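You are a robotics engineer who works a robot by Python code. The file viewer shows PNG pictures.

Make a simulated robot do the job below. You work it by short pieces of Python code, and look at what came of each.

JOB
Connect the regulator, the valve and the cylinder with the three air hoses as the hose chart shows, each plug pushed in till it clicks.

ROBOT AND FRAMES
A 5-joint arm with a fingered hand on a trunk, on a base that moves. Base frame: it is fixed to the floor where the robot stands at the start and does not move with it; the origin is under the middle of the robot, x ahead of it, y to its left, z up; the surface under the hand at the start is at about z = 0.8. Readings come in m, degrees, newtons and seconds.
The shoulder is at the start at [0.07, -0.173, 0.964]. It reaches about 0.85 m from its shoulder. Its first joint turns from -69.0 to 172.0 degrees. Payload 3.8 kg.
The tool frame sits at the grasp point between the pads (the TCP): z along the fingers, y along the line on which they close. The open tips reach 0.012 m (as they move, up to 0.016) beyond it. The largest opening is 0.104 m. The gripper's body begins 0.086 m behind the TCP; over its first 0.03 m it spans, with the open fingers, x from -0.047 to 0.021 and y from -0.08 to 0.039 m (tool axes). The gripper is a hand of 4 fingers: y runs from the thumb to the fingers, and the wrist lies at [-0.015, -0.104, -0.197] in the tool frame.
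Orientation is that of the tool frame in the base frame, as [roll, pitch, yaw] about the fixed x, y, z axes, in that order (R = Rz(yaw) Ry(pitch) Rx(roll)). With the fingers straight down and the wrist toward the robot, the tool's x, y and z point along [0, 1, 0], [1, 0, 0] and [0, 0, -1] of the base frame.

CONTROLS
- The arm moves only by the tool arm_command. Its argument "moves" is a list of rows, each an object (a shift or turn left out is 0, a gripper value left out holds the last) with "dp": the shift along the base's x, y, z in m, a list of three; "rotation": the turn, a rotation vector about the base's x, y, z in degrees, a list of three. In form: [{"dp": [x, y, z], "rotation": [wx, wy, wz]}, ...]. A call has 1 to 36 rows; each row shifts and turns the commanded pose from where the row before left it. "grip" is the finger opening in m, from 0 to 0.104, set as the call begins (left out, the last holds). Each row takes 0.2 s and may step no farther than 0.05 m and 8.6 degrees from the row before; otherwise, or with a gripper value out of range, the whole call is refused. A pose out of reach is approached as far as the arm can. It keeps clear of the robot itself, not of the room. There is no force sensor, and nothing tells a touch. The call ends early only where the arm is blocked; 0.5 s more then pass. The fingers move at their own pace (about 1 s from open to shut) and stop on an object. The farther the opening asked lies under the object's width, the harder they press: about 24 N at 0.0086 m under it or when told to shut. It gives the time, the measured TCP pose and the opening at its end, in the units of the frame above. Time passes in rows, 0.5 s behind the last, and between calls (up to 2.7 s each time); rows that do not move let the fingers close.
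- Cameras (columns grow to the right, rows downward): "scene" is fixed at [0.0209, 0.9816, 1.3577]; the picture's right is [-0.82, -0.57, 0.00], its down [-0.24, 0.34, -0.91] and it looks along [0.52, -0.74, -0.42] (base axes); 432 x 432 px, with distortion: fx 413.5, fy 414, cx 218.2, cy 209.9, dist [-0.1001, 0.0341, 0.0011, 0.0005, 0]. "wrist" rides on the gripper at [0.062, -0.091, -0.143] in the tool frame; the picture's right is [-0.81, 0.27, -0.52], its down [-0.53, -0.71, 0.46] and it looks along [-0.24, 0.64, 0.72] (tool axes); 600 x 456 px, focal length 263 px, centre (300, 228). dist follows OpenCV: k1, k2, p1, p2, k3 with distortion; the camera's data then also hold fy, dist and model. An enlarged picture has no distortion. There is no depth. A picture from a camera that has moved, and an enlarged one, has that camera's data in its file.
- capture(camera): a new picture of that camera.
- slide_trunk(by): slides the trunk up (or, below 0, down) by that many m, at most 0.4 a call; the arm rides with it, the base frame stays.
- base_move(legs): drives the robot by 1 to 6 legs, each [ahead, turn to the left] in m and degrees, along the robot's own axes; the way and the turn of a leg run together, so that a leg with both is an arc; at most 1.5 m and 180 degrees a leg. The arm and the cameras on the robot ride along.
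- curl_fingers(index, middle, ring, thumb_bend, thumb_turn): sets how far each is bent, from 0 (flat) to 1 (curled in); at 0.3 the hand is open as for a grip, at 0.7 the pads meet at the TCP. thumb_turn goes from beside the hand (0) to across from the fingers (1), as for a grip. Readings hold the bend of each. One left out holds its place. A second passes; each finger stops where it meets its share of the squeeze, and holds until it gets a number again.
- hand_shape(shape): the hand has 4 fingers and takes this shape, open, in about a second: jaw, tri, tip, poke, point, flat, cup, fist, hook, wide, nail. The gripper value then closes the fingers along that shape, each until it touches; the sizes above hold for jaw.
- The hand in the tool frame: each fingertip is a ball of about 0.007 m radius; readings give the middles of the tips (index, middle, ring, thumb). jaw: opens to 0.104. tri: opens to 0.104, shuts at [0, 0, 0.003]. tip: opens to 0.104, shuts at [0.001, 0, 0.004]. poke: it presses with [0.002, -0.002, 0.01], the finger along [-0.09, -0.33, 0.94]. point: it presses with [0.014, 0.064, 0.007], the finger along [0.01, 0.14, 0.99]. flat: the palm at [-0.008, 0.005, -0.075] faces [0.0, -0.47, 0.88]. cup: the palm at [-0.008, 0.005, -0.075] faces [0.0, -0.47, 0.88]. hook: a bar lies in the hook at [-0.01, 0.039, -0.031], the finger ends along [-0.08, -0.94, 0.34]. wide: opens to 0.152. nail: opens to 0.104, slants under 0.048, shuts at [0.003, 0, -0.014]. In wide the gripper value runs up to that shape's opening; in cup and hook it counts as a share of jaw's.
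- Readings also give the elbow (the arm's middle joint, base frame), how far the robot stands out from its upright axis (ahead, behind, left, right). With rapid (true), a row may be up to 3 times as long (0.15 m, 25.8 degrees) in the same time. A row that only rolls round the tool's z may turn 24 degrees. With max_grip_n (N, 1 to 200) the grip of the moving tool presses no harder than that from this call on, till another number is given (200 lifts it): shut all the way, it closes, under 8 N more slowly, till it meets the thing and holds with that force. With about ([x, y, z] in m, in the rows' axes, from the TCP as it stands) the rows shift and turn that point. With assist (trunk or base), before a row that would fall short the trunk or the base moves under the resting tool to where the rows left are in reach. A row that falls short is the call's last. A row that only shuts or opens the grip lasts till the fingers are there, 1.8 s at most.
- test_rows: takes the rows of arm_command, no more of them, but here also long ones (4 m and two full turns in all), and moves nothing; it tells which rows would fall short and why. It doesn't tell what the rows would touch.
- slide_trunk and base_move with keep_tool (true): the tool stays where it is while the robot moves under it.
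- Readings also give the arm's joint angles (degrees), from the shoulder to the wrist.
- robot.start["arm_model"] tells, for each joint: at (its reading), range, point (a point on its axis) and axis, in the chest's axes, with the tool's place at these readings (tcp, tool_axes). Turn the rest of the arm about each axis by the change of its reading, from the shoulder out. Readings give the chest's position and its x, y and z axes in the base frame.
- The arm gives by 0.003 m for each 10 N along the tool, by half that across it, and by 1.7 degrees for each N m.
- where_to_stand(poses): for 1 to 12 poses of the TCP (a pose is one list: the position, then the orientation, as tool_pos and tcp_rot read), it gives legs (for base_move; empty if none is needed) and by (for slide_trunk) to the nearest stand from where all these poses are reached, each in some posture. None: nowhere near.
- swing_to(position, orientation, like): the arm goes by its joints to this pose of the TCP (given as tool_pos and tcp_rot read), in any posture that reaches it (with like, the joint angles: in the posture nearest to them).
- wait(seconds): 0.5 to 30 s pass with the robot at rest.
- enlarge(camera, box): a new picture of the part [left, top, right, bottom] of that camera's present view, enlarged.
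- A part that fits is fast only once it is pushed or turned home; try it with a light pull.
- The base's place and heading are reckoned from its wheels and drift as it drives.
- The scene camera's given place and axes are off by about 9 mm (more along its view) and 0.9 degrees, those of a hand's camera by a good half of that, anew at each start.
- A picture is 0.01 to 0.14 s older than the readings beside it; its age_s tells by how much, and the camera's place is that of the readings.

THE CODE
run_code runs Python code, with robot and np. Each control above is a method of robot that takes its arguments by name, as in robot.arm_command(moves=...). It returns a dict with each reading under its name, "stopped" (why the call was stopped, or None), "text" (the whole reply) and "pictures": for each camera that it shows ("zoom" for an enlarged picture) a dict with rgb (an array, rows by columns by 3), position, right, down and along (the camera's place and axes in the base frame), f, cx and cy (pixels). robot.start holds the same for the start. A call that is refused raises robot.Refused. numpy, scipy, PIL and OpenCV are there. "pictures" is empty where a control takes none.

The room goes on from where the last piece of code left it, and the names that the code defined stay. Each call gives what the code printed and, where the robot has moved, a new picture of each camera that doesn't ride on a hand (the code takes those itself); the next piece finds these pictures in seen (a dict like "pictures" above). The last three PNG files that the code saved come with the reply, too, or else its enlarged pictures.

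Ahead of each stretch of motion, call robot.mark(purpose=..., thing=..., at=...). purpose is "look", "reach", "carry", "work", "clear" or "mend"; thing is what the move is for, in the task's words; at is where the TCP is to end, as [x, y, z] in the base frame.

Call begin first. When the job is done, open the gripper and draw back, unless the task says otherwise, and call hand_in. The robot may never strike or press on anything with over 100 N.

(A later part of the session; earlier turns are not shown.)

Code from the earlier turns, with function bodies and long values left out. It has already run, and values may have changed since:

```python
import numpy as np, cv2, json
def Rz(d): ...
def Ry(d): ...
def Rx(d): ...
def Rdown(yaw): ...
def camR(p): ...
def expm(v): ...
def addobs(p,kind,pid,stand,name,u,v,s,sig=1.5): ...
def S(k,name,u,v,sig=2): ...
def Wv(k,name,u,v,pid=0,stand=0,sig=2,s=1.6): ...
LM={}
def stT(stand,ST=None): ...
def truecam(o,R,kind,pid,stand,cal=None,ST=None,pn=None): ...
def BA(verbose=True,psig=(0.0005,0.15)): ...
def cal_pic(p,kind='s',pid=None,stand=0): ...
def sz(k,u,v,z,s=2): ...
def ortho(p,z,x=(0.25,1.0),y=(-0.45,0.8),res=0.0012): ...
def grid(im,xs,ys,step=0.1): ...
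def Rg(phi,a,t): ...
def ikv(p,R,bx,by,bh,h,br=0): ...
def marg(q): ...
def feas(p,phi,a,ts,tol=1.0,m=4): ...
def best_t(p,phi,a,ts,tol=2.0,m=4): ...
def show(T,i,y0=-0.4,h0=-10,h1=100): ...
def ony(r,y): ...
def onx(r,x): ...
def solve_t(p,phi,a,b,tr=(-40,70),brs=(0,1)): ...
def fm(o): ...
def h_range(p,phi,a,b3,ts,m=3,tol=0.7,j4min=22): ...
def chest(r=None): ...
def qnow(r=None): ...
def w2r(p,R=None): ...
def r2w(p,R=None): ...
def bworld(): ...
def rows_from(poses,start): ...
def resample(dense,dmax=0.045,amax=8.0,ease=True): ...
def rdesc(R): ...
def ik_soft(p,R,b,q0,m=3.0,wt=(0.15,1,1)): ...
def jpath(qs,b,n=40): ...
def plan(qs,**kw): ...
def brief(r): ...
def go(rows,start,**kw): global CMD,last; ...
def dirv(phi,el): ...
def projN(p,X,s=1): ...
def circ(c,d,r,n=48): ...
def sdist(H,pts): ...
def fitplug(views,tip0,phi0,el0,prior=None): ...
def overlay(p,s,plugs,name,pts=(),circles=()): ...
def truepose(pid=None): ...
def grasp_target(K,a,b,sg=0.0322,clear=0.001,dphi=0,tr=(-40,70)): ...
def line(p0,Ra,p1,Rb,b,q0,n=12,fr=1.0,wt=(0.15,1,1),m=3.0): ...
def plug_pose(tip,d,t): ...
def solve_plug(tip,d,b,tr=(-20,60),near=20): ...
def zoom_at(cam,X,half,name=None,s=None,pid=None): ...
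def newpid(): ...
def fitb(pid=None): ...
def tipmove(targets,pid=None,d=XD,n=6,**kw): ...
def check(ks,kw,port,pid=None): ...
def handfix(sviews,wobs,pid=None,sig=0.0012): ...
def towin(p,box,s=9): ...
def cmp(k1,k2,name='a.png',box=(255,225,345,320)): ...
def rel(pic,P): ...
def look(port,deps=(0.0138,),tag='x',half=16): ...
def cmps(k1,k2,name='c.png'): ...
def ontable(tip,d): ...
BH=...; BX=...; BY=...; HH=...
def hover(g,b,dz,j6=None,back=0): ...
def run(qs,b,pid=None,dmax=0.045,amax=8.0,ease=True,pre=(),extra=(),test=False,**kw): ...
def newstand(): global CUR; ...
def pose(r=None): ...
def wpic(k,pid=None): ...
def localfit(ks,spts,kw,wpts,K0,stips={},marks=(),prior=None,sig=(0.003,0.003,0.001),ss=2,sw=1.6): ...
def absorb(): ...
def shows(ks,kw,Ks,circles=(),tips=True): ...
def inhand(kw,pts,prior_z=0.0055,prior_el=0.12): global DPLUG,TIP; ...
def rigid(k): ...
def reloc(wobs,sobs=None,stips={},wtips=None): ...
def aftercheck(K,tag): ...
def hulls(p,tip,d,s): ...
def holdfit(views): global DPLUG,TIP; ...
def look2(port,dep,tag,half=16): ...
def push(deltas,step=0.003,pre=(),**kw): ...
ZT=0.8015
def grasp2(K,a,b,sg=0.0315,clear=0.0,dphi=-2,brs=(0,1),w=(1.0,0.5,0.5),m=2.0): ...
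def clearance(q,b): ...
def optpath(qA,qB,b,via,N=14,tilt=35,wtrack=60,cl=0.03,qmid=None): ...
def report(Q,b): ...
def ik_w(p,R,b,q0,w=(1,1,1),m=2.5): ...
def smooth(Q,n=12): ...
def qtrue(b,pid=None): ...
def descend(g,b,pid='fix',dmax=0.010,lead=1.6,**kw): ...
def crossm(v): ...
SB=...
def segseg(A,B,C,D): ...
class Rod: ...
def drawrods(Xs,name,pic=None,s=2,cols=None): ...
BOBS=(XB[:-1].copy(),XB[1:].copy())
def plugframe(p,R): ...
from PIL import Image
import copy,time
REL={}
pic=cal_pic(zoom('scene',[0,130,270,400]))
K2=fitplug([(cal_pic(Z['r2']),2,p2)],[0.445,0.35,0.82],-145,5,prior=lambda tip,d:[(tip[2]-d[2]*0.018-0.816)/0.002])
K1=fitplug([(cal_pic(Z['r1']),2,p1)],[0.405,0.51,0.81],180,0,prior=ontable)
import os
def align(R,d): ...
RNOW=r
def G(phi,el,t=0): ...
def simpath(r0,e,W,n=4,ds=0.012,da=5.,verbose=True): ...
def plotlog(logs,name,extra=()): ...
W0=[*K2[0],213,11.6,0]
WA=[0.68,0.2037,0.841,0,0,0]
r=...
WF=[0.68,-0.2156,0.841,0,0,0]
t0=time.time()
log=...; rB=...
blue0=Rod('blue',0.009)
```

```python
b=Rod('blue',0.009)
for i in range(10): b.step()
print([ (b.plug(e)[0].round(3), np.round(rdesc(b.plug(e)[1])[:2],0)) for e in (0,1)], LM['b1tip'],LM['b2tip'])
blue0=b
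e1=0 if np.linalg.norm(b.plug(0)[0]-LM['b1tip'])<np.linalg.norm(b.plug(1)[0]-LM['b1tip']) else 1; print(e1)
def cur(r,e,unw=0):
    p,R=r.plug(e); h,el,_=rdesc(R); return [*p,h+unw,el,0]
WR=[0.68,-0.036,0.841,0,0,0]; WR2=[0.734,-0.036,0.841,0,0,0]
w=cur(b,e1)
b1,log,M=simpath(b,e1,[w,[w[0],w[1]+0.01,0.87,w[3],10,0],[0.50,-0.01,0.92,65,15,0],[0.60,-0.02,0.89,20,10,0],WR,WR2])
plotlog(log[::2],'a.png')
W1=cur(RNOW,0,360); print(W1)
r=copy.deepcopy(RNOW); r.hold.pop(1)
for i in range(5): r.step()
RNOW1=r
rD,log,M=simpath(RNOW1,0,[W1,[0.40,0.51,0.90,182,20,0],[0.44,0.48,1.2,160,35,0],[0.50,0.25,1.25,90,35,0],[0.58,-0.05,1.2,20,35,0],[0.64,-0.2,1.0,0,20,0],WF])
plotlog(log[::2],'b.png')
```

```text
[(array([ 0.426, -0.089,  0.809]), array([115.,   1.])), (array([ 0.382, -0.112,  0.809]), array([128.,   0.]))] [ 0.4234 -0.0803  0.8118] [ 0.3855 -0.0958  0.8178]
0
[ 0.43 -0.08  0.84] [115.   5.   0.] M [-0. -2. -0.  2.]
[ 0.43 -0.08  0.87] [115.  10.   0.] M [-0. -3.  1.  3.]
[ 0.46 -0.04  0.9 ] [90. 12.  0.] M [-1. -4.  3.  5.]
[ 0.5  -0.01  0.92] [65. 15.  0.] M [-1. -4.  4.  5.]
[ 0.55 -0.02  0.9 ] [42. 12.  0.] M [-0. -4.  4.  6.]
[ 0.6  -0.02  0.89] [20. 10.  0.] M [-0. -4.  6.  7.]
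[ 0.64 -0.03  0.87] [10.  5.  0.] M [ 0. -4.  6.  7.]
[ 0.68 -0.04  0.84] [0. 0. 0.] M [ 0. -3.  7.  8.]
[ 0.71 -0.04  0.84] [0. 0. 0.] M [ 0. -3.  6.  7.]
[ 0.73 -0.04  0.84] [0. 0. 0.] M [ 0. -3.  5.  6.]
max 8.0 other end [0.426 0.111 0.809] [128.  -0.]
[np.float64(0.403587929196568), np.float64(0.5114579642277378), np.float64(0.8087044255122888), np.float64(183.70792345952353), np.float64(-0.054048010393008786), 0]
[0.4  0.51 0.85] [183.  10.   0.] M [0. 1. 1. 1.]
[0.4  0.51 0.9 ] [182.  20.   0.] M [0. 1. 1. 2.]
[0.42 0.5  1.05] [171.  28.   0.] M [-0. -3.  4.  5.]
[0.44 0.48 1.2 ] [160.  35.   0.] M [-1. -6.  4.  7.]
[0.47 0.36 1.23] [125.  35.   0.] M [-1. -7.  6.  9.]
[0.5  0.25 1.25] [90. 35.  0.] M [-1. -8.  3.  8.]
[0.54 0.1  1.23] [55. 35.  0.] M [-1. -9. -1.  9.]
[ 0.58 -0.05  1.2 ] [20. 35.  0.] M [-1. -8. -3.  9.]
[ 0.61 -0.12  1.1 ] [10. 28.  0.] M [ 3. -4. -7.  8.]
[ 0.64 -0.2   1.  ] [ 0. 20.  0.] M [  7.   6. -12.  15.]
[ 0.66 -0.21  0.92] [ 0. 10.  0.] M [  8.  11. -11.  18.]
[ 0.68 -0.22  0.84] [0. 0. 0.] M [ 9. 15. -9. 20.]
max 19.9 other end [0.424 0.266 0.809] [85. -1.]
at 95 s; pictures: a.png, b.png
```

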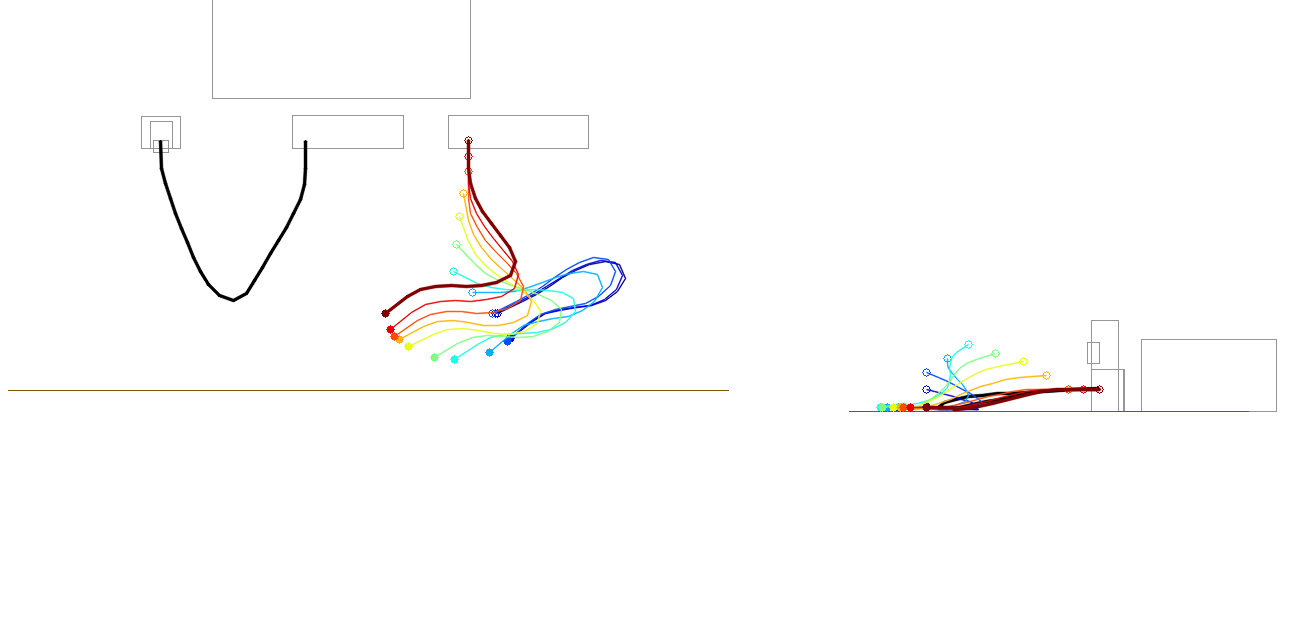

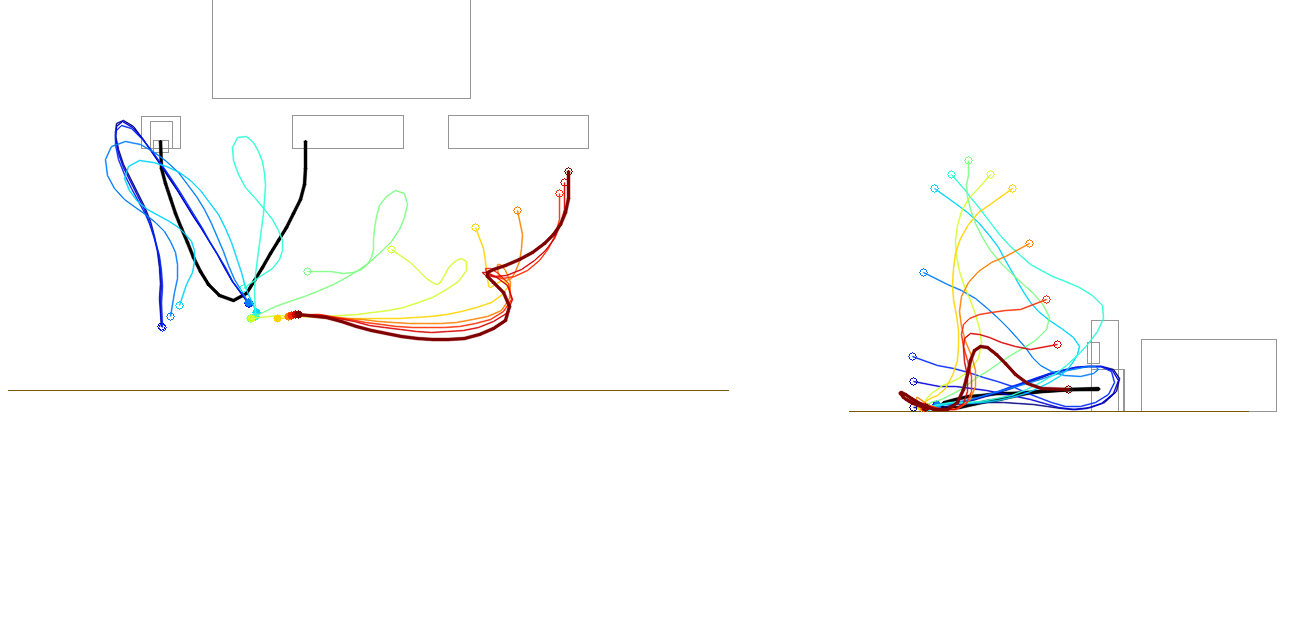

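```python
WB=[0.68,0.1538,0.841,0,0,0]; WB2=[0.734,0.1538,0.841,0,0,0]; WA2=[0.734,0.2037,0.841,0,0,0]; WF2=[0.734,-0.2156,0.841,0,0,0]
w=cur(b1,1)
b2,log,M=simpath(b1,1,[w,[w[0]+0.01,w[1]+0.01,0.86,w[3]-10,10,0],[0.53,0.17,0.89,65,12,0],[0.62,0.17,0.87,20,8,0],WB,WB2])
plotlog(log[::2],'a.png')
BLU=b2.nodes(); OBS2=(np.vstack([BOBS[0],BLU[:-1]]),np.vstack([BOBS[1],BLU[1:]]))
r=copy.deepcopy(rB); r.obs=OBS2; r.follow(1,[(np.array(WF2[:3]),r.hold[1][1])])
w=cur(r,0); print(w)
rB2,log,M=simpath(r,0,[w,[w[0]+0.01,w[1]+0.0,0.88,w[3]-10,10,0],[0.53,0.24,0.92,55,12,0],[0.62,0.21,0.89,15,8,0],WA,WA2])
print(rB2.moment(1)/0.009)
plotlog(log[::2],'b.png',[BLU])
```

```text
[0.43 0.12 0.83] [123.   5.   0.] M [ 1.  0. -1.  1.]
[0.44 0.12 0.86] [118.  10.   0.] M [ 1.  1. -2.  2.]
[0.48 0.15 0.88] [92. 11.  0.] M [ 1.  2. -7.  7.]
[0.53 0.17 0.89] [65. 12.  0.] M [  1.   3. -12.  12.]
[0.57 0.17 0.88] [42. 10.  0.] M [  2.   3. -15.  15.]
[0.62 0.17 0.87] [20.  8.  0.] M [  2.   4. -18.  19.]
[0.65 0.16 0.86] [10.  4.  0.] M [  2.   3. -19.  19.]
[0.68 0.15 0.84] [0. 0. 0.] M [  1.   2. -19.  19.]
[0.71 0.15 0.84] [0. 0. 0.] M [  1.   2. -17.  17.]
[0.73 0.15 0.84] [0. 0. 0.] M [  1.   2. -16.  16.]
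max 19.2 other end [ 0.734 -0.036  0.841] [-0.  0.]
[np.float64(0.4499032864215965), np.float64(0.24530448581755818), np.float64(0.8086941360103002), np.float64(98.94695301034025), np.float64(-5.996772093696755), 0]
[0.45 0.25 0.84] [94.  2.  0.] M [-0.  1.  0.  1.]
[0.46 0.25 0.88] [89. 10.  0.] M [0. 1. 0. 1.]
[0.49 0.24 0.9 ] [72. 11.  0.] M [ 1. -0.  2.  2.]
[0.53 0.24 0.92] [55. 12.  0.] M [ 1. -1.  4.  4.]
[0.57 0.22 0.9 ] [35. 10.  0.] M [ 1. -1.  7.  7.]
[0.62 0.21 0.89] [15.  8.  0.] M [ 1. -1. 10. 10.]
[0.65 0.21 0.87] [8. 4. 0.] M [ 1. -0. 10. 10.]
[0.68 0.2  0.84] [0. 0. 0.] M [ 1.  0. 11. 11.]
[0.71 0.2  0.84] [0. 0. 0.] M [ 1.  0. 10. 10.]
[0.73 0.2  0.84] [0. 0. 0.] M [1. 0. 9. 9.]
max 10.8 other end [ 0.734 -0.216  0.841] [-1.  0.]
[-1.0374 -8.6434 -0.238 ]
at 95 s; pictures: a.png, b.png
```

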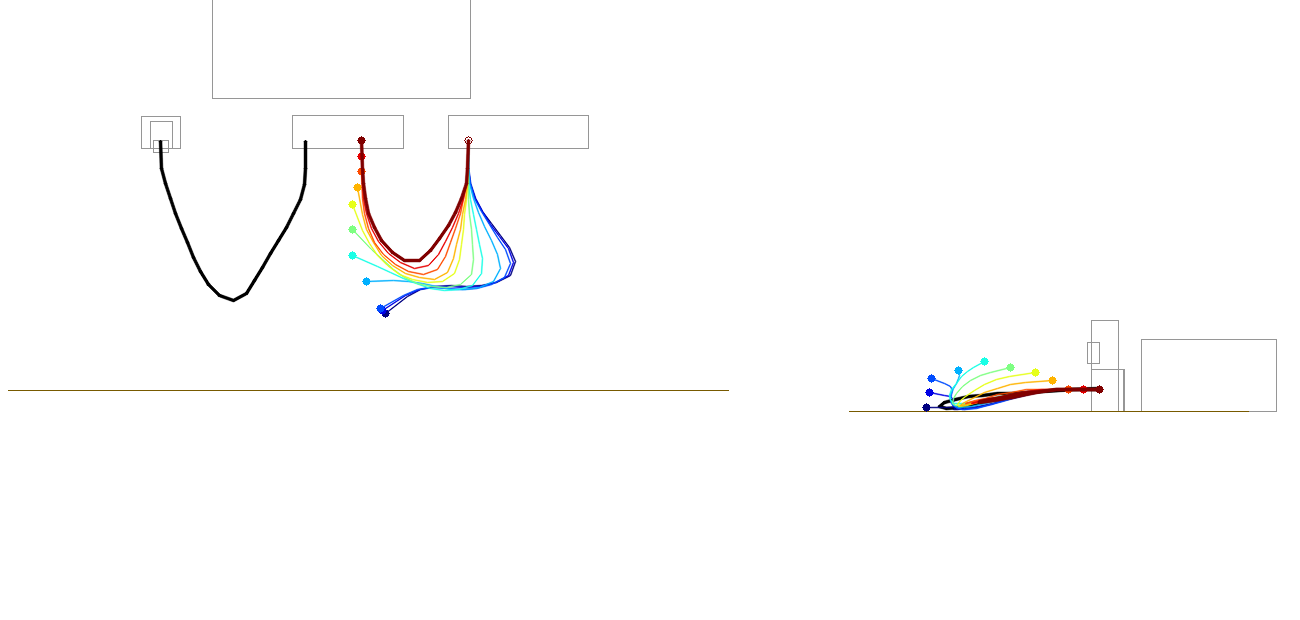

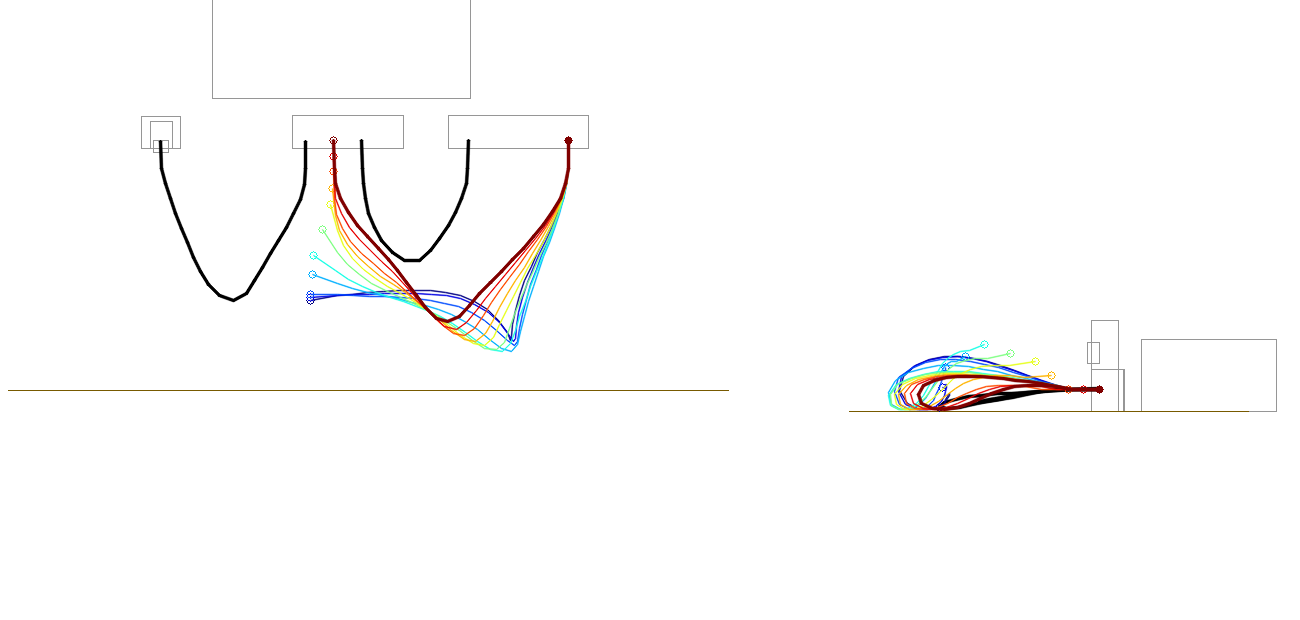

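```python
w=cur(b,1)
c1,log,M=simpath(b,1,[w,[w[0],w[1]+0.02,0.87,w[3]-5,10,0],[0.45,0.10,0.93,80,15,0],[0.58,0.18,0.90,25,10,0],WB,WB2])
plotlog(log[::2],'a.png')
w=cur(c1,0)
c2,log,M=simpath(c1,0,[w,[w[0],w[1],0.86,w[3]-5,10,0],[0.62,-0.03,0.87,15,8,0],WR,WR2])
plotlog(log[::2],'b.png')
```

```text
[ 0.38 -0.1   0.84] [125.   5.   0.] M [ 0.  2. -0.  2.]
[ 0.38 -0.09  0.87] [123.  10.   0.] M [0. 3. 0. 3.]
[0.42 0.   0.9 ] [101.  12.   0.] M [-0.  3. -0.  3.]
[0.45 0.1  0.93] [80. 15.  0.] M [-0.  3. -0.  3.]
[0.52 0.14 0.92] [52. 12.  0.] M [-0.  3. -1.  3.]
[0.58 0.18 0.9 ] [25. 10.  0.] M [-0.  3. -1.  3.]
[0.63 0.17 0.87] [12.  5.  0.] M [-0.  3. -0.  3.]
[0.68 0.15 0.84] [0. 0. 0.] M [ 0.  3. -0.  3.]
[0.71 0.15 0.84] [0. 0. 0.] M [0. 3. 1. 3.]
[0.73 0.15 0.84] [0. 0. 0.] M [0. 3. 1. 3.]
max 3.5 other end [0.715 0.105 0.809] [-16.   0.]
[0.72 0.11 0.83] [-18.   5.   0.] M [-0. -1.  1.  1.]
[0.72 0.11 0.86] [-21.  10.   0.] M [-0. -2.  1.  2.]
[0.67 0.04 0.86] [-3.  9.  0.] M [ -0.  -3. -11.  11.]
[ 0.62 -0.03  0.87] [15.  8.  0.] M [ -0.  -7. -24.  25.]
[ 0.65 -0.03  0.86] [8. 4. 0.] M [ -0.  -4. -20.  20.]
[ 0.68 -0.04  0.84] [0. 0. 0.] M [ -0.  -2. -16.  16.]
[ 0.71 -0.04  0.84] [0. 0. 0.] M [ -0.  -2. -14.  14.]
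[ 0.73 -0.04  0.84] [0. 0. 0.] M [ -0.  -2. -12.  13.]
max 24.9 other end [0.734 0.154 0.841] [1. 0.]
at 95 s; pictures: a.png, b.png
```

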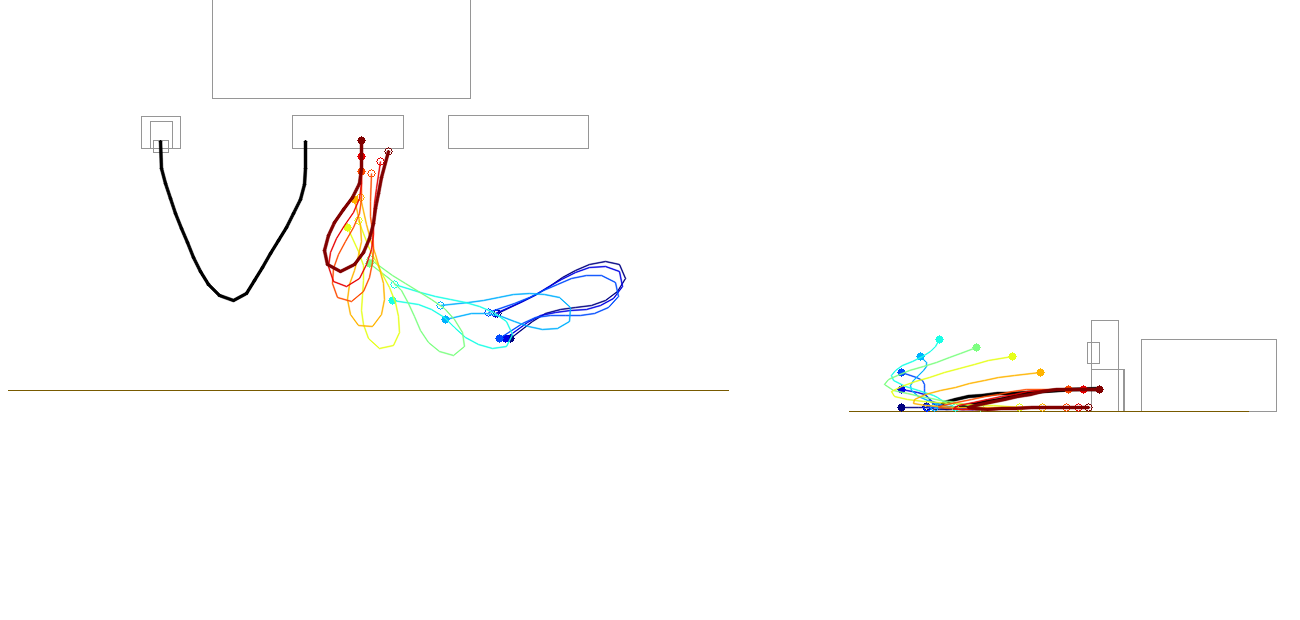

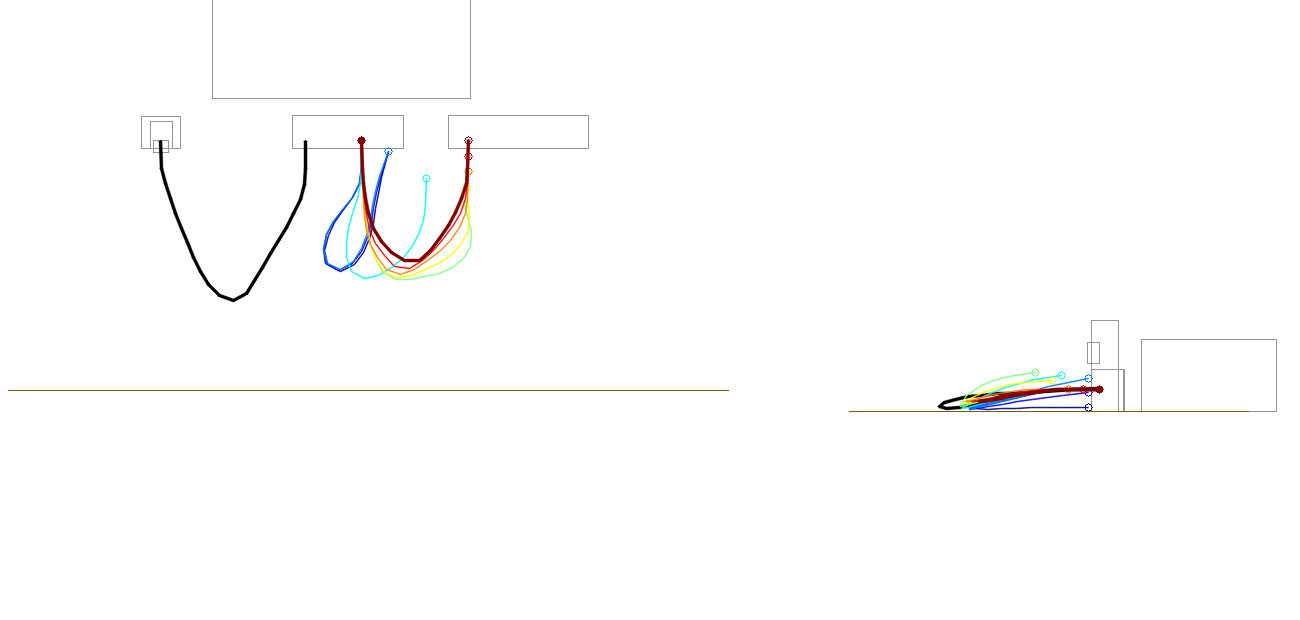

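```python
w=cur(b,1)
for nm,WW in (('a.png',[w,[w[0]+0.01,w[1]+0.02,0.87,w[3]-10,10,0],[0.50,-0.04,0.92,55,15,0],[0.60,-0.02,0.89,0,10,0],[0.65,0.09,0.86,0,5,0],WB,WB2]),
              ('b.png',[w,[w[0]+0.01,w[1]+0.02,0.87,w[3]-10,10,0],[0.50,0.0,0.92,60,15,0],[0.60,0.06,0.89,15,10,0],WB,WB2])):
    c1,log,M=simpath(b,1,WW)
    plotlog(log[::2],nm)
w=cur(c1,0)
c2,log,M=simpath(c1,0,[w,[w[0],w[1],0.845,w[3]+5,5,0],WR,WR2])
plotlog(log[::2],'c.png')
```

```text
[ 0.39 -0.1   0.84] [123.   5.   0.] M [ 0.  2. -1.  2.]
[ 0.39 -0.09  0.87] [118.  10.   0.] M [0. 3. 0. 3.]
[ 0.45 -0.07  0.9 ] [86. 12.  0.] M [-0.  3. -1.  3.]
[ 0.5  -0.04  0.92] [55. 15.  0.] M [-0.  3. -2.  3.]
[ 0.55 -0.03  0.9 ] [28. 12.  0.] M [-0.  3. -2.  4.]
[ 0.6  -0.02  0.89] [ 0. 10.  0.] M [-0.  3. -2.  4.]
[0.62 0.04 0.88] [0. 8. 0.] M [ 0.  4. -1.  4.]
[0.65 0.09 0.86] [0. 5. 0.] M [ 1.  3. -2.  4.]
[0.66 0.12 0.85] [0. 2. 0.] M [ 1.  3. -3.  4.]
[0.68 0.15 0.84] [0. 0. 0.] M [ 1.  3. -3.  5.]
[0.71 0.15 0.84] [0. 0. 0.] M [ 1.  3. -1.  3.]
[0.73 0.15 0.84] [0. 0. 0.] M [1. 3. 0. 3.]
max 4.5 other end [ 0.61  -0.006  0.809] [-63.   0.]
[ 0.39 -0.1   0.84] [123.   5.   0.] M [ 0.  2. -1.  2.]
[ 0.39 -0.09  0.87] [118.  10.   0.] M [0. 3. 0. 3.]
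[ 0.45 -0.05  0.9 ] [89. 12.  0.] M [-0.  3. -1.  3.]
[0.5  0.   0.92] [60. 15.  0.] M [-0.  3. -1.  3.]
[0.55 0.03 0.9 ] [38. 12.  0.] M [-0.  3. -2.  3.]
[0.6  0.06 0.89] [15. 10.  0.] M [-0.  3. -2.  4.]
[0.64 0.11 0.87] [8. 5. 0.] M [ 0.  3. -0.  3.]
[0.68 0.15 0.84] [0. 0. 0.] M [ 1.  3. -2.  4.]
[0.71 0.15 0.84] [0. 0. 0.] M [1. 3. 0. 3.]
[0.73 0.15 0.84] [0. 0. 0.] M [1. 3. 1. 4.]
max 3.7 other end [0.621 0.012 0.809] [-58.   0.]
[0.62 0.01 0.83] [-55.   3.   0.] M [ 0. -1. -1.  2.]
[0.62 0.01 0.84] [-53.   5.   0.] M [-0. -2. -2.  3.]
[ 0.65 -0.01  0.84] [-26.   2.   0.] M [-0. -2. -8.  9.]
[ 0.68 -0.04  0.84] [0. 0. 0.] M [ -0.  -2. -16.  16.]
[ 0.71 -0.04  0.84] [0. 0. 0.] M [ -0.  -2. -14.  14.]
[ 0.73 -0.04  0.84] [0. 0. 0.] M [ -0.  -2. -12.  13.]
max 16.1 other end [0.734 0.154 0.841] [1. 0.]
at 95 s; pictures: a.png, b.png, c.png
```

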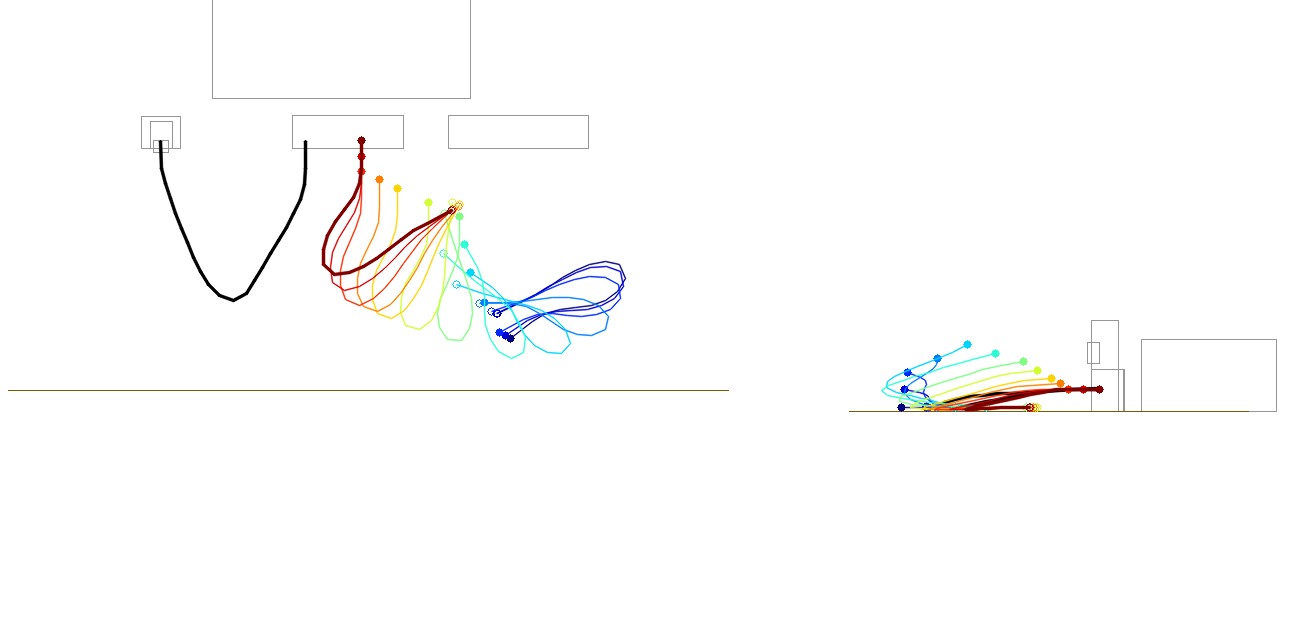

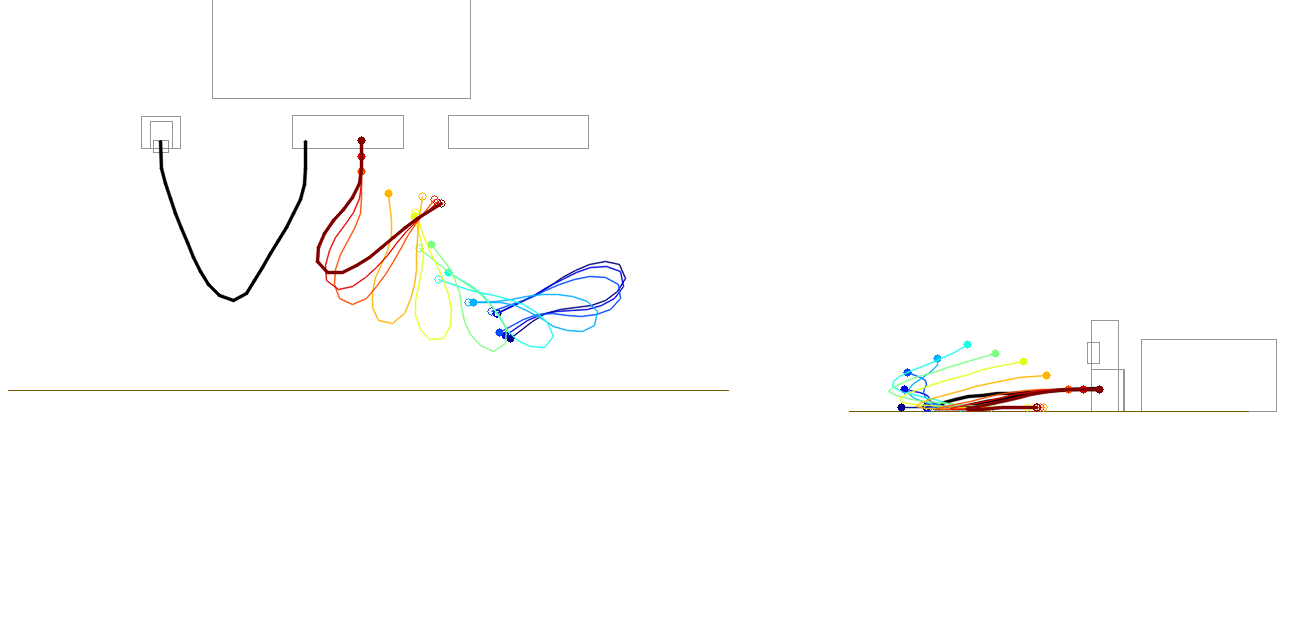

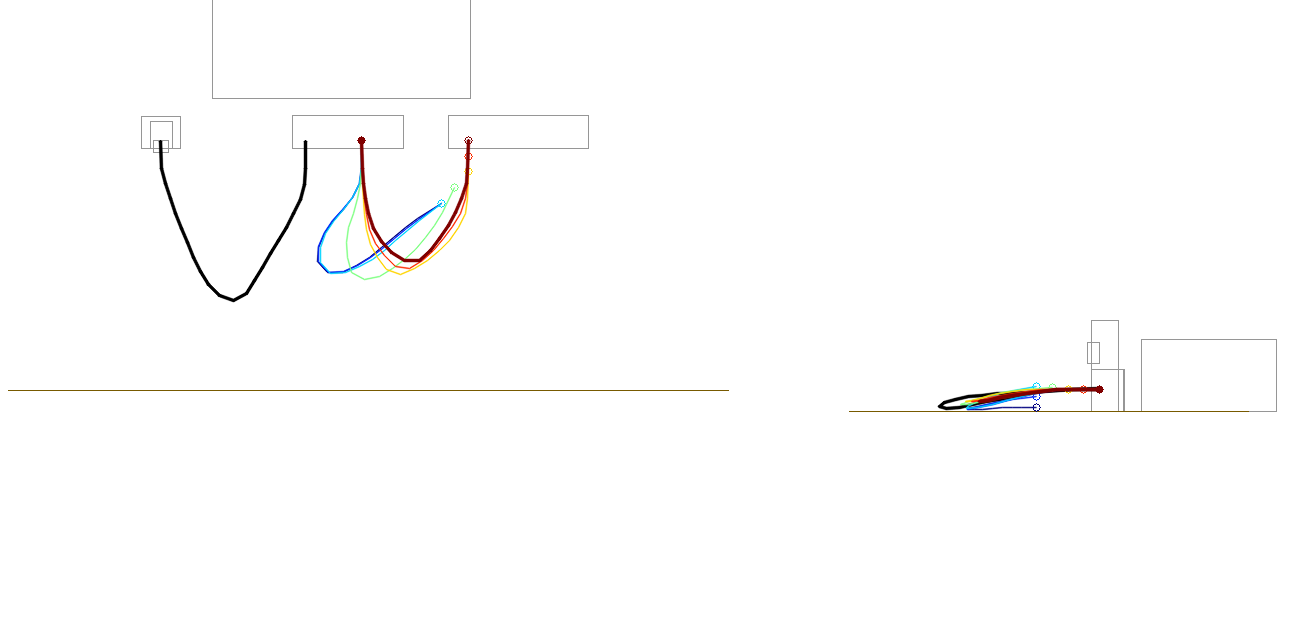

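```python
print(BX.shape,np.unique(BX),np.unique(BY),np.unique(BH),np.unique(HH))
def tmap(p,phi,a,xs,ys,hs,Hs,ts=np.arange(-24,31,1.),m=4):
    bx,by,bh,h=np.meshgrid(xs,ys,hs,Hs,indexing='ij'); T=np.full(bx.shape,np.nan)
    for br in (0,1):
        prev=None
        for t in ts:
            q,e=ikv(np.array(p),Rg(phi,a,t),bx,by,bh,h,br)
            with np.errstate(invalid='ignore'):
                ok=(marg(q)>m)&(q[...,2]>22)
                if prev is not None:
                    hit=ok&(prev*e<=0)&~(np.abs(T)<abs(t)); T[hit]=t
            prev=e
    return T
TASK=dict(b2=((0.404,-0.12,0.813),128,5),B0=((0.655,0.154,0.845),0,4),B=((0.708,0.154,0.845),0,4),b1=((0.605,0.035,0.813),-58,4),R0=((0.655,-0.036,0.845),0,4),R=((0.708,-0.036,0.845),0,4),
 r2=((0.47,0.374,0.818),213,11),F0=((0.655,-0.2156,0.845),0,4),F=((0.708,-0.2156,0.845),0,4),r1=((0.455,0.215,0.813),95,4),A=((0.708,0.204,0.845),0,4))
xs=[0.0,0.04]; ys=np.arange(0.0,0.56,0.05); hs=np.arange(-10,76,5); Hs=np.arange(0.95,1.48,0.02)
TM={k:tmap(*v,xs,ys,hs,Hs) for k,v in TASK.items()}
def show(k,ix=0):
    T=TM[k][ix]; print(k,'   '+' '.join('%3d'%h for h in hs))
    for j,y in enumerate(ys):
        row=[]
        for i in range(len(hs)):
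            t=T[j,i]; row.append('  .' if np.isnan(t).all() else '%3d'%t[np.nanargmin(np.abs(t))])
        print('%.2f '%y+' '.join(row))
for k in ('b2','b1','r2','F','R'): show(k)
```

```text
(5, 20, 29, 25) [-0.1  -0.05  0.    0.05  0.1 ] [-0.1  -0.05  0.    0.05  0.1   0.15  0.2   0.25  0.3   0.35  0.4   0.45  0.5   0.55  0.6   0.65  0.7   0.75  0.8   0.85] [-20. -15. -10.  -5.   0.   5.  10.  15.  20.  25.  30.  35.  40.  45.  50.  55.  60.  65.  70.  75.  80.  85.  90.  95. 100. 105. 110. 115. 120.] [1.   1.02 1.04 1.06 1.08 1.1  1.12 1.14 1.16 1.18 1.2  1.22 1.24 1.26 1.28 1.3  1.32 1.34 1.36 1.38 1.4  1.42 1.44 1.46 1.48]
b2    -10  -5   0   5  10  15  20  25  30  35  40  45  50  55  60  65  70  75
0.00  20  26   .   .   .  12 -11  -7   2   2   2   0   1   2   7  11  14  17
0.05  29   .   .   .   4 -14 -11  -2  -3   2   1   1   1   4   8  12  15  18
0.10   .  -4   .  14  15 -12  -1  -4   1  -1   2   0  -1   5   9  13  16  18
0.15 -15   9   5  15   .  -6   4  -3   1  -3  -1   2  -2   4   9  12  15  17
0.20   7   5  11  14   . -11   0   4  -5  -2   0   0   1   6   4   8  15  17
0.25  -4   3  -3  -1   .   0   . -13  -8   6   5   3  -1   5   9  10   .  18
0.30   0  -1  -6  -3   .   .   1   1  -1  -6   7  -2  -3   9  -7  -4   .   .
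0.35   2   2   1   6   . -10 -14 -11 -21 -12   .   . -14  -8  -1   2   8   .
0.40  -2   3   2  -6   3   2 -15 -10   3  -2   0   6  -5   0   6  12  19  26
0.45   0  -1   2  -4   3  -8  -4   4   3   6   .   .   7  16   .   .   .   .
0.50  13   2  -1  -2   2   .   .   .   .   .   .   .   .   .   .   .   .   .
0.55   .   .   .   .   .   .   .   .   .   .   .   .   .   .   .   .   .   .
b1    -10  -5   0   5  10  15  20  25  30  35  40  45  50  55  60  65  70  75
0.00   .   .   .   .   .   .   .   .   .   .   .   .   .   .   .   .   .   .
0.05   .   .   .   .   .   .   .   .   .   .   .   .   .   .   .   .   .   .
0.10   .   .   .   .   .   .  24  14   6   1   .   .   .   .   .   .   .   .
0.15   .   .   .   .   .  27  18  10   3   .   .   .   .   .   .   .   .   .
0.20   .   .   .   .  28  20  13   6   1  -5   .   .   .   .   .   .   .   .
0.25   .   .   .  29  22  16  10   4  -2  -5   .   .   .   .   .   .   .   .
0.30   .   .  30  24  18  13   7   1  -3   .   .   .   .   .   .   .   .   .
0.35   .   .  27  21  16  11   5   0  -2   .   .   .   .   .   .   .   .   .
0.40   .  29  24  19  14   9   4   0  -4   .   .   .   .   .   .   .   .   .
0.45   .  27  23  18  14   9   4   0  -4  -8   .   .   .   .   .   .   .   .
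0.50   .  27  23  19  15  10   6   2  -1   .   .   .   .   .   .   .   .   .
0.55   .  30  26  22  19  15  11   7   4   1   .   .   .   .   .   .   .   .
r2    -10  -5   0   5  10  15  20  25  30  35  40  45  50  55  60  65  70  75
0.00   .   .   .   .   .   .   .   .   .   .   .   .   .   .   .   .   .   2
0.05   .   .   .   .   .   .   .   .   .  30   .   .   .   .   .   .  -2  -2
0.10   .   .   .   .   .   .   .   .  27  29   .   .   .   .   .   0   3  -1
0.15   .   .   .   .   .   .   .  24  27   .   .   .   .   .   2  -2  -5  -2
0.20   .   .   .   .   .   .  22  26  29   .   .   .   .  -2   3   2  -5 -21
0.25   .   .   .   .   .  21  24  28   .   .   .   .   0  -1  -2  -8 -21 -22
0.30   .   .   .   .  20  23  27   .   .   .   0   2   3  -4  -9   .   .   .
0.35   .   .  19  19  23  27  30   .   .  -1  -1   0  -6 -17 -19   .   .   .
0.40   .  16  18  22  26  30   .   .   0   1  -2 -13 -16 -17   .   .   .   .
0.45  15  18  22  26  30   .   .   1  -1  -8 -17 -20   .   .   .   .   .   .
0.50  17  21  25  30   .   .   0  -2 -12 -20   .   .   .   .   .   .   .   .
0.55  21  25  29   .   .  -4  -2 -10 -21   .   .   .   .   .   .   .   .   .
F    -10  -5   0   5  10  15  20  25  30  35  40  45  50  55  60  65  70  75
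0.00   .   .   .   .  28  24  19  14   8   2   0  -1  -4  -9 -17   .   .   .
0.05   .   .   .  30  26  21  16  11   4   0   0  -4  -9 -14 -22   .   .   .
0.10   .   .   .  30  25  19  14   7   0   0  -2  -8 -13 -18   .   .   .   .
0.15   .   .   .   .  25  18  12   5   0   1  -6 -11 -16   .   .   .   .   .
0.20   .   .   .   .   .  22  11   3   0  -4 -11 -17 -23   .   .   .   .   .
0.25   .   .   .   .   .   .   .   3  -1  -8  10  12   .   .   .   .   .   .
0.30   .   .   .   .   .   .   .   .   4   2   0   0   .   .   .   .   .   .
0.35   .   .   .   .   .   .   .   .   .   .  -9   .   .   .   .   .   .   .
0.40   .   .   .   .   .   .   .   .   .   .   .   .   .   .   .   .   .   .
0.45   .   .   .   .   .   .   .   .   .   .   .   .   .   .   .   .   .   .
0.50   .   .   .   .   .   .   .   .   .   .   .   .   .   .   .   .   .   .
0.55   .   .   .   .   .   .   .   .   .   .   .   .   .   .   .   .   .   .
R    -10  -5   0   5  10  15  20  25  30  35  40  45  50  55  60  65  70  75
0.00   .   .   .   .   .   .   .  27  23  18  13   7   2   0  -2  -6 -13 -20
0.05   .   .   .   .   .   .  28  23  19  14   8   2   0  -1  -6 -10 -17   .
0.10   .   .   .   .   .  28  24  20  15   9   3   0   0  -5  -9 -17   .   .
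0.15   .   .   .   .  30  26  21  16  11   5   0   0  -3  -7 -15 -19   .   .
0.20   .   .   .   .  27  23  18  13   7   0   0   0  -5 -13 -17   .   .   .
0.25   .   .   .  30  25  20  15   9   3   0  -1  -4  -9 -18 -22   .   .   .
0.30   .   .   .   .  24  19  13   6   0  -1  -2  -8 -13 -22   .   .   .   .
0.35   .   .   .   .   .  18  11   4  -1  -2  -8 -15 -20   .   .   .   .   .
0.40   .   .   .   .   .   .  12   2   0   0 -10 -16   .   .   .   .   .   .
0.45   .   .   .   .   .   .   .   .  -1   0   4   7   .   .   .   .   .   .
0.50   .   .   .   .   .   .   .   .   .   0  -2  -3   .   .   .   .   .   .
0.55   .   .   .   .   .   .   .   .   .   . -17   .   .   .   .   .   .   .
at 95 s; pictures: none, as the robot has not moved
```

```python
def detail(x,y,hd,keys=None,Hs=np.arange(0.98,1.42,0.02)):
    print('stand',x,y,hd); print('     '+' '.join('%3d'%(h*100) for h in Hs))
    for k in keys or TASK:
        T=tmap(*TASK[k],[x],[y],[hd],Hs)[0,0,0]; print('%-4s '%k+' '.join('  .' if np.isnan(t) else '%3d'%t for t in T))
detail(0.03,0.28,30); detail(0.03,0.28,42); detail(0.03,0.32,35)
```

```text
stand 0.03 0.28 30
      98 100 102 104 106 108 110 112 114 116 118 120 122 124 126 128 130 132 134 136 138 140
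b2     .   .   .   .   .   .   .   .   .   .   .   .   .   .   .   .   .   .   .   .   .   .
B0     .   .   .   .   .   .   .   .   .   .   .   .   .   .   .   .  12  13  14  14  15  16
B      .   .   .   .   .   .   .   .   .   .   .   .   .  14  14  14  15  15  16  17  17  18
b1     .   .   .   .   .   .   .   .   .   .   .   .   .   .   .   .   .  -7  -5   .   .   .
R0     .   .   .   .   .   .   .   .   .   .   .   .   .  -8  -7  -6  -5  -4  -2  -1   0   2
R      .   .   .   .   .   .   .   .   .   .  -4  -4  -3  -2  -1   0   1   2   3   5   6   .
r2     .   .   .   .   .   .   .   .   .   .   .   .   .   .   .   .   .   .   .   .   .   .
F0     .   .   .   .   .   .   .   .   .   .   .   . -23 -21 -19 -17 -15 -13 -11  -8   .   .
F    -18 -20 -21 -22 -22 -21 -21 -20 -19 -17 -16 -14 -13 -11  -8  -5   .   .   .   .   .   .
r1     .   .   .   .   .   .   .   .   .   .   .   .  -3  -2  -1   0   1   2   3   4   4   5
A      .   .   .   .   .   .   .   .   .   .   .   .   .   .  18  19  19  19  20  20  21  22
stand 0.03 0.28 42
      98 100 102 104 106 108 110 112 114 116 118 120 122 124 126 128 130 132 134 136 138 140
b2     .   .   .   .   .   .   .   .   .   .   .   .   .   .   .   .   .   .   .   .   .   5
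B0     .   .   .   .   .   .   .   .   .   .   .   .   .   .   .   .   .  -1   0   1   2   4
B      .   .   .   .   .   .   .   .   .   .   .   .   .   .   .   1   2   2   3   4   5   7
b1     .   .   .   .   .   .   .   .   .   .   .   .   .   .   .   .   .   .   .   .   .   .
R0     .   .   .   .   .   .   .   .   .   .   .   .   .   .   . -22 -20 -18 -16 -15 -13 -11
R      .   .   .   .   .   .   .   .   .   .   . -22 -21 -19 -18 -16 -15 -13 -11  -9  -7  -4
r2    -2   0   4   .   .   .   .   .   .   .   .   .   .   .   .   .   .   .   .   .   .   .
F0     .   .   .   .   .   .   .   .   .   .   .   .   .   .   .   .   .   . -23 -19   .   .
F      .   .   .   .   .   .   .   .   .   .   .   .   .   .   . -21   .   .   .   .   .   .
r1     .   .   .   .   .   .   .   .   .   .   .   .   .   2   3   3   4   5   5   6   7   7
A      .   .   .   .   .   .   .   .   .   .   .   .   .   .   .   6   6   7   8   9   9  11
stand 0.03 0.32 35
      98 100 102 104 106 108 110 112 114 116 118 120 122 124 126 128 130 132 134 136 138 140
b2     .   .   .   .   .   .   .   .   .   .   .   .   .   .   .   .   .   .   . -18   .   .
B0     .   .   .   .   .   .   .   .   .   .   .   .   .   .   .   .   3   4   5   6   7   8
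B      .   .   .   .   .   .   .   .   .   .   .   .   .   .   5   6   6   7   8   9  10  11
b1     .   .   .   .   .   .   .   .   .   .   .   .   .   .   .   . -12   .   .   .   .   .
R0     .   .   .   .   .   .   .   .   .   .   .   . -21 -19 -17 -16 -14 -13 -11  -9  -7  -5
R      .   .   .   .   .   .   .   .   . -17 -16 -15 -14 -12 -11 -10  -8  -6  -5  -3   0   .
r2     .   .   .   .   .   .   .   .   .   .   .   .   .   .   .   .   .   .   .   .   .   .
F0     .   .   .   .   .   .   .   .   .   .   .   .   .   .   .   . -21 -18 -14   .   .   .
F      9   .   .   .   .   .   .   .   .   .   . -23 -20 -16   .   .   .   .   .   .   .   .
r1     .   .   .   .   .   .   .   .   .   .   .   .   1   0   1   1   1   2   2   3   3   4
A      .   .   .   .   .   .   .   .   .   .   .   .   .   .   9  10  10  11  12  13  13  14
at 95 s; pictures: none, as the robot has not moved
```

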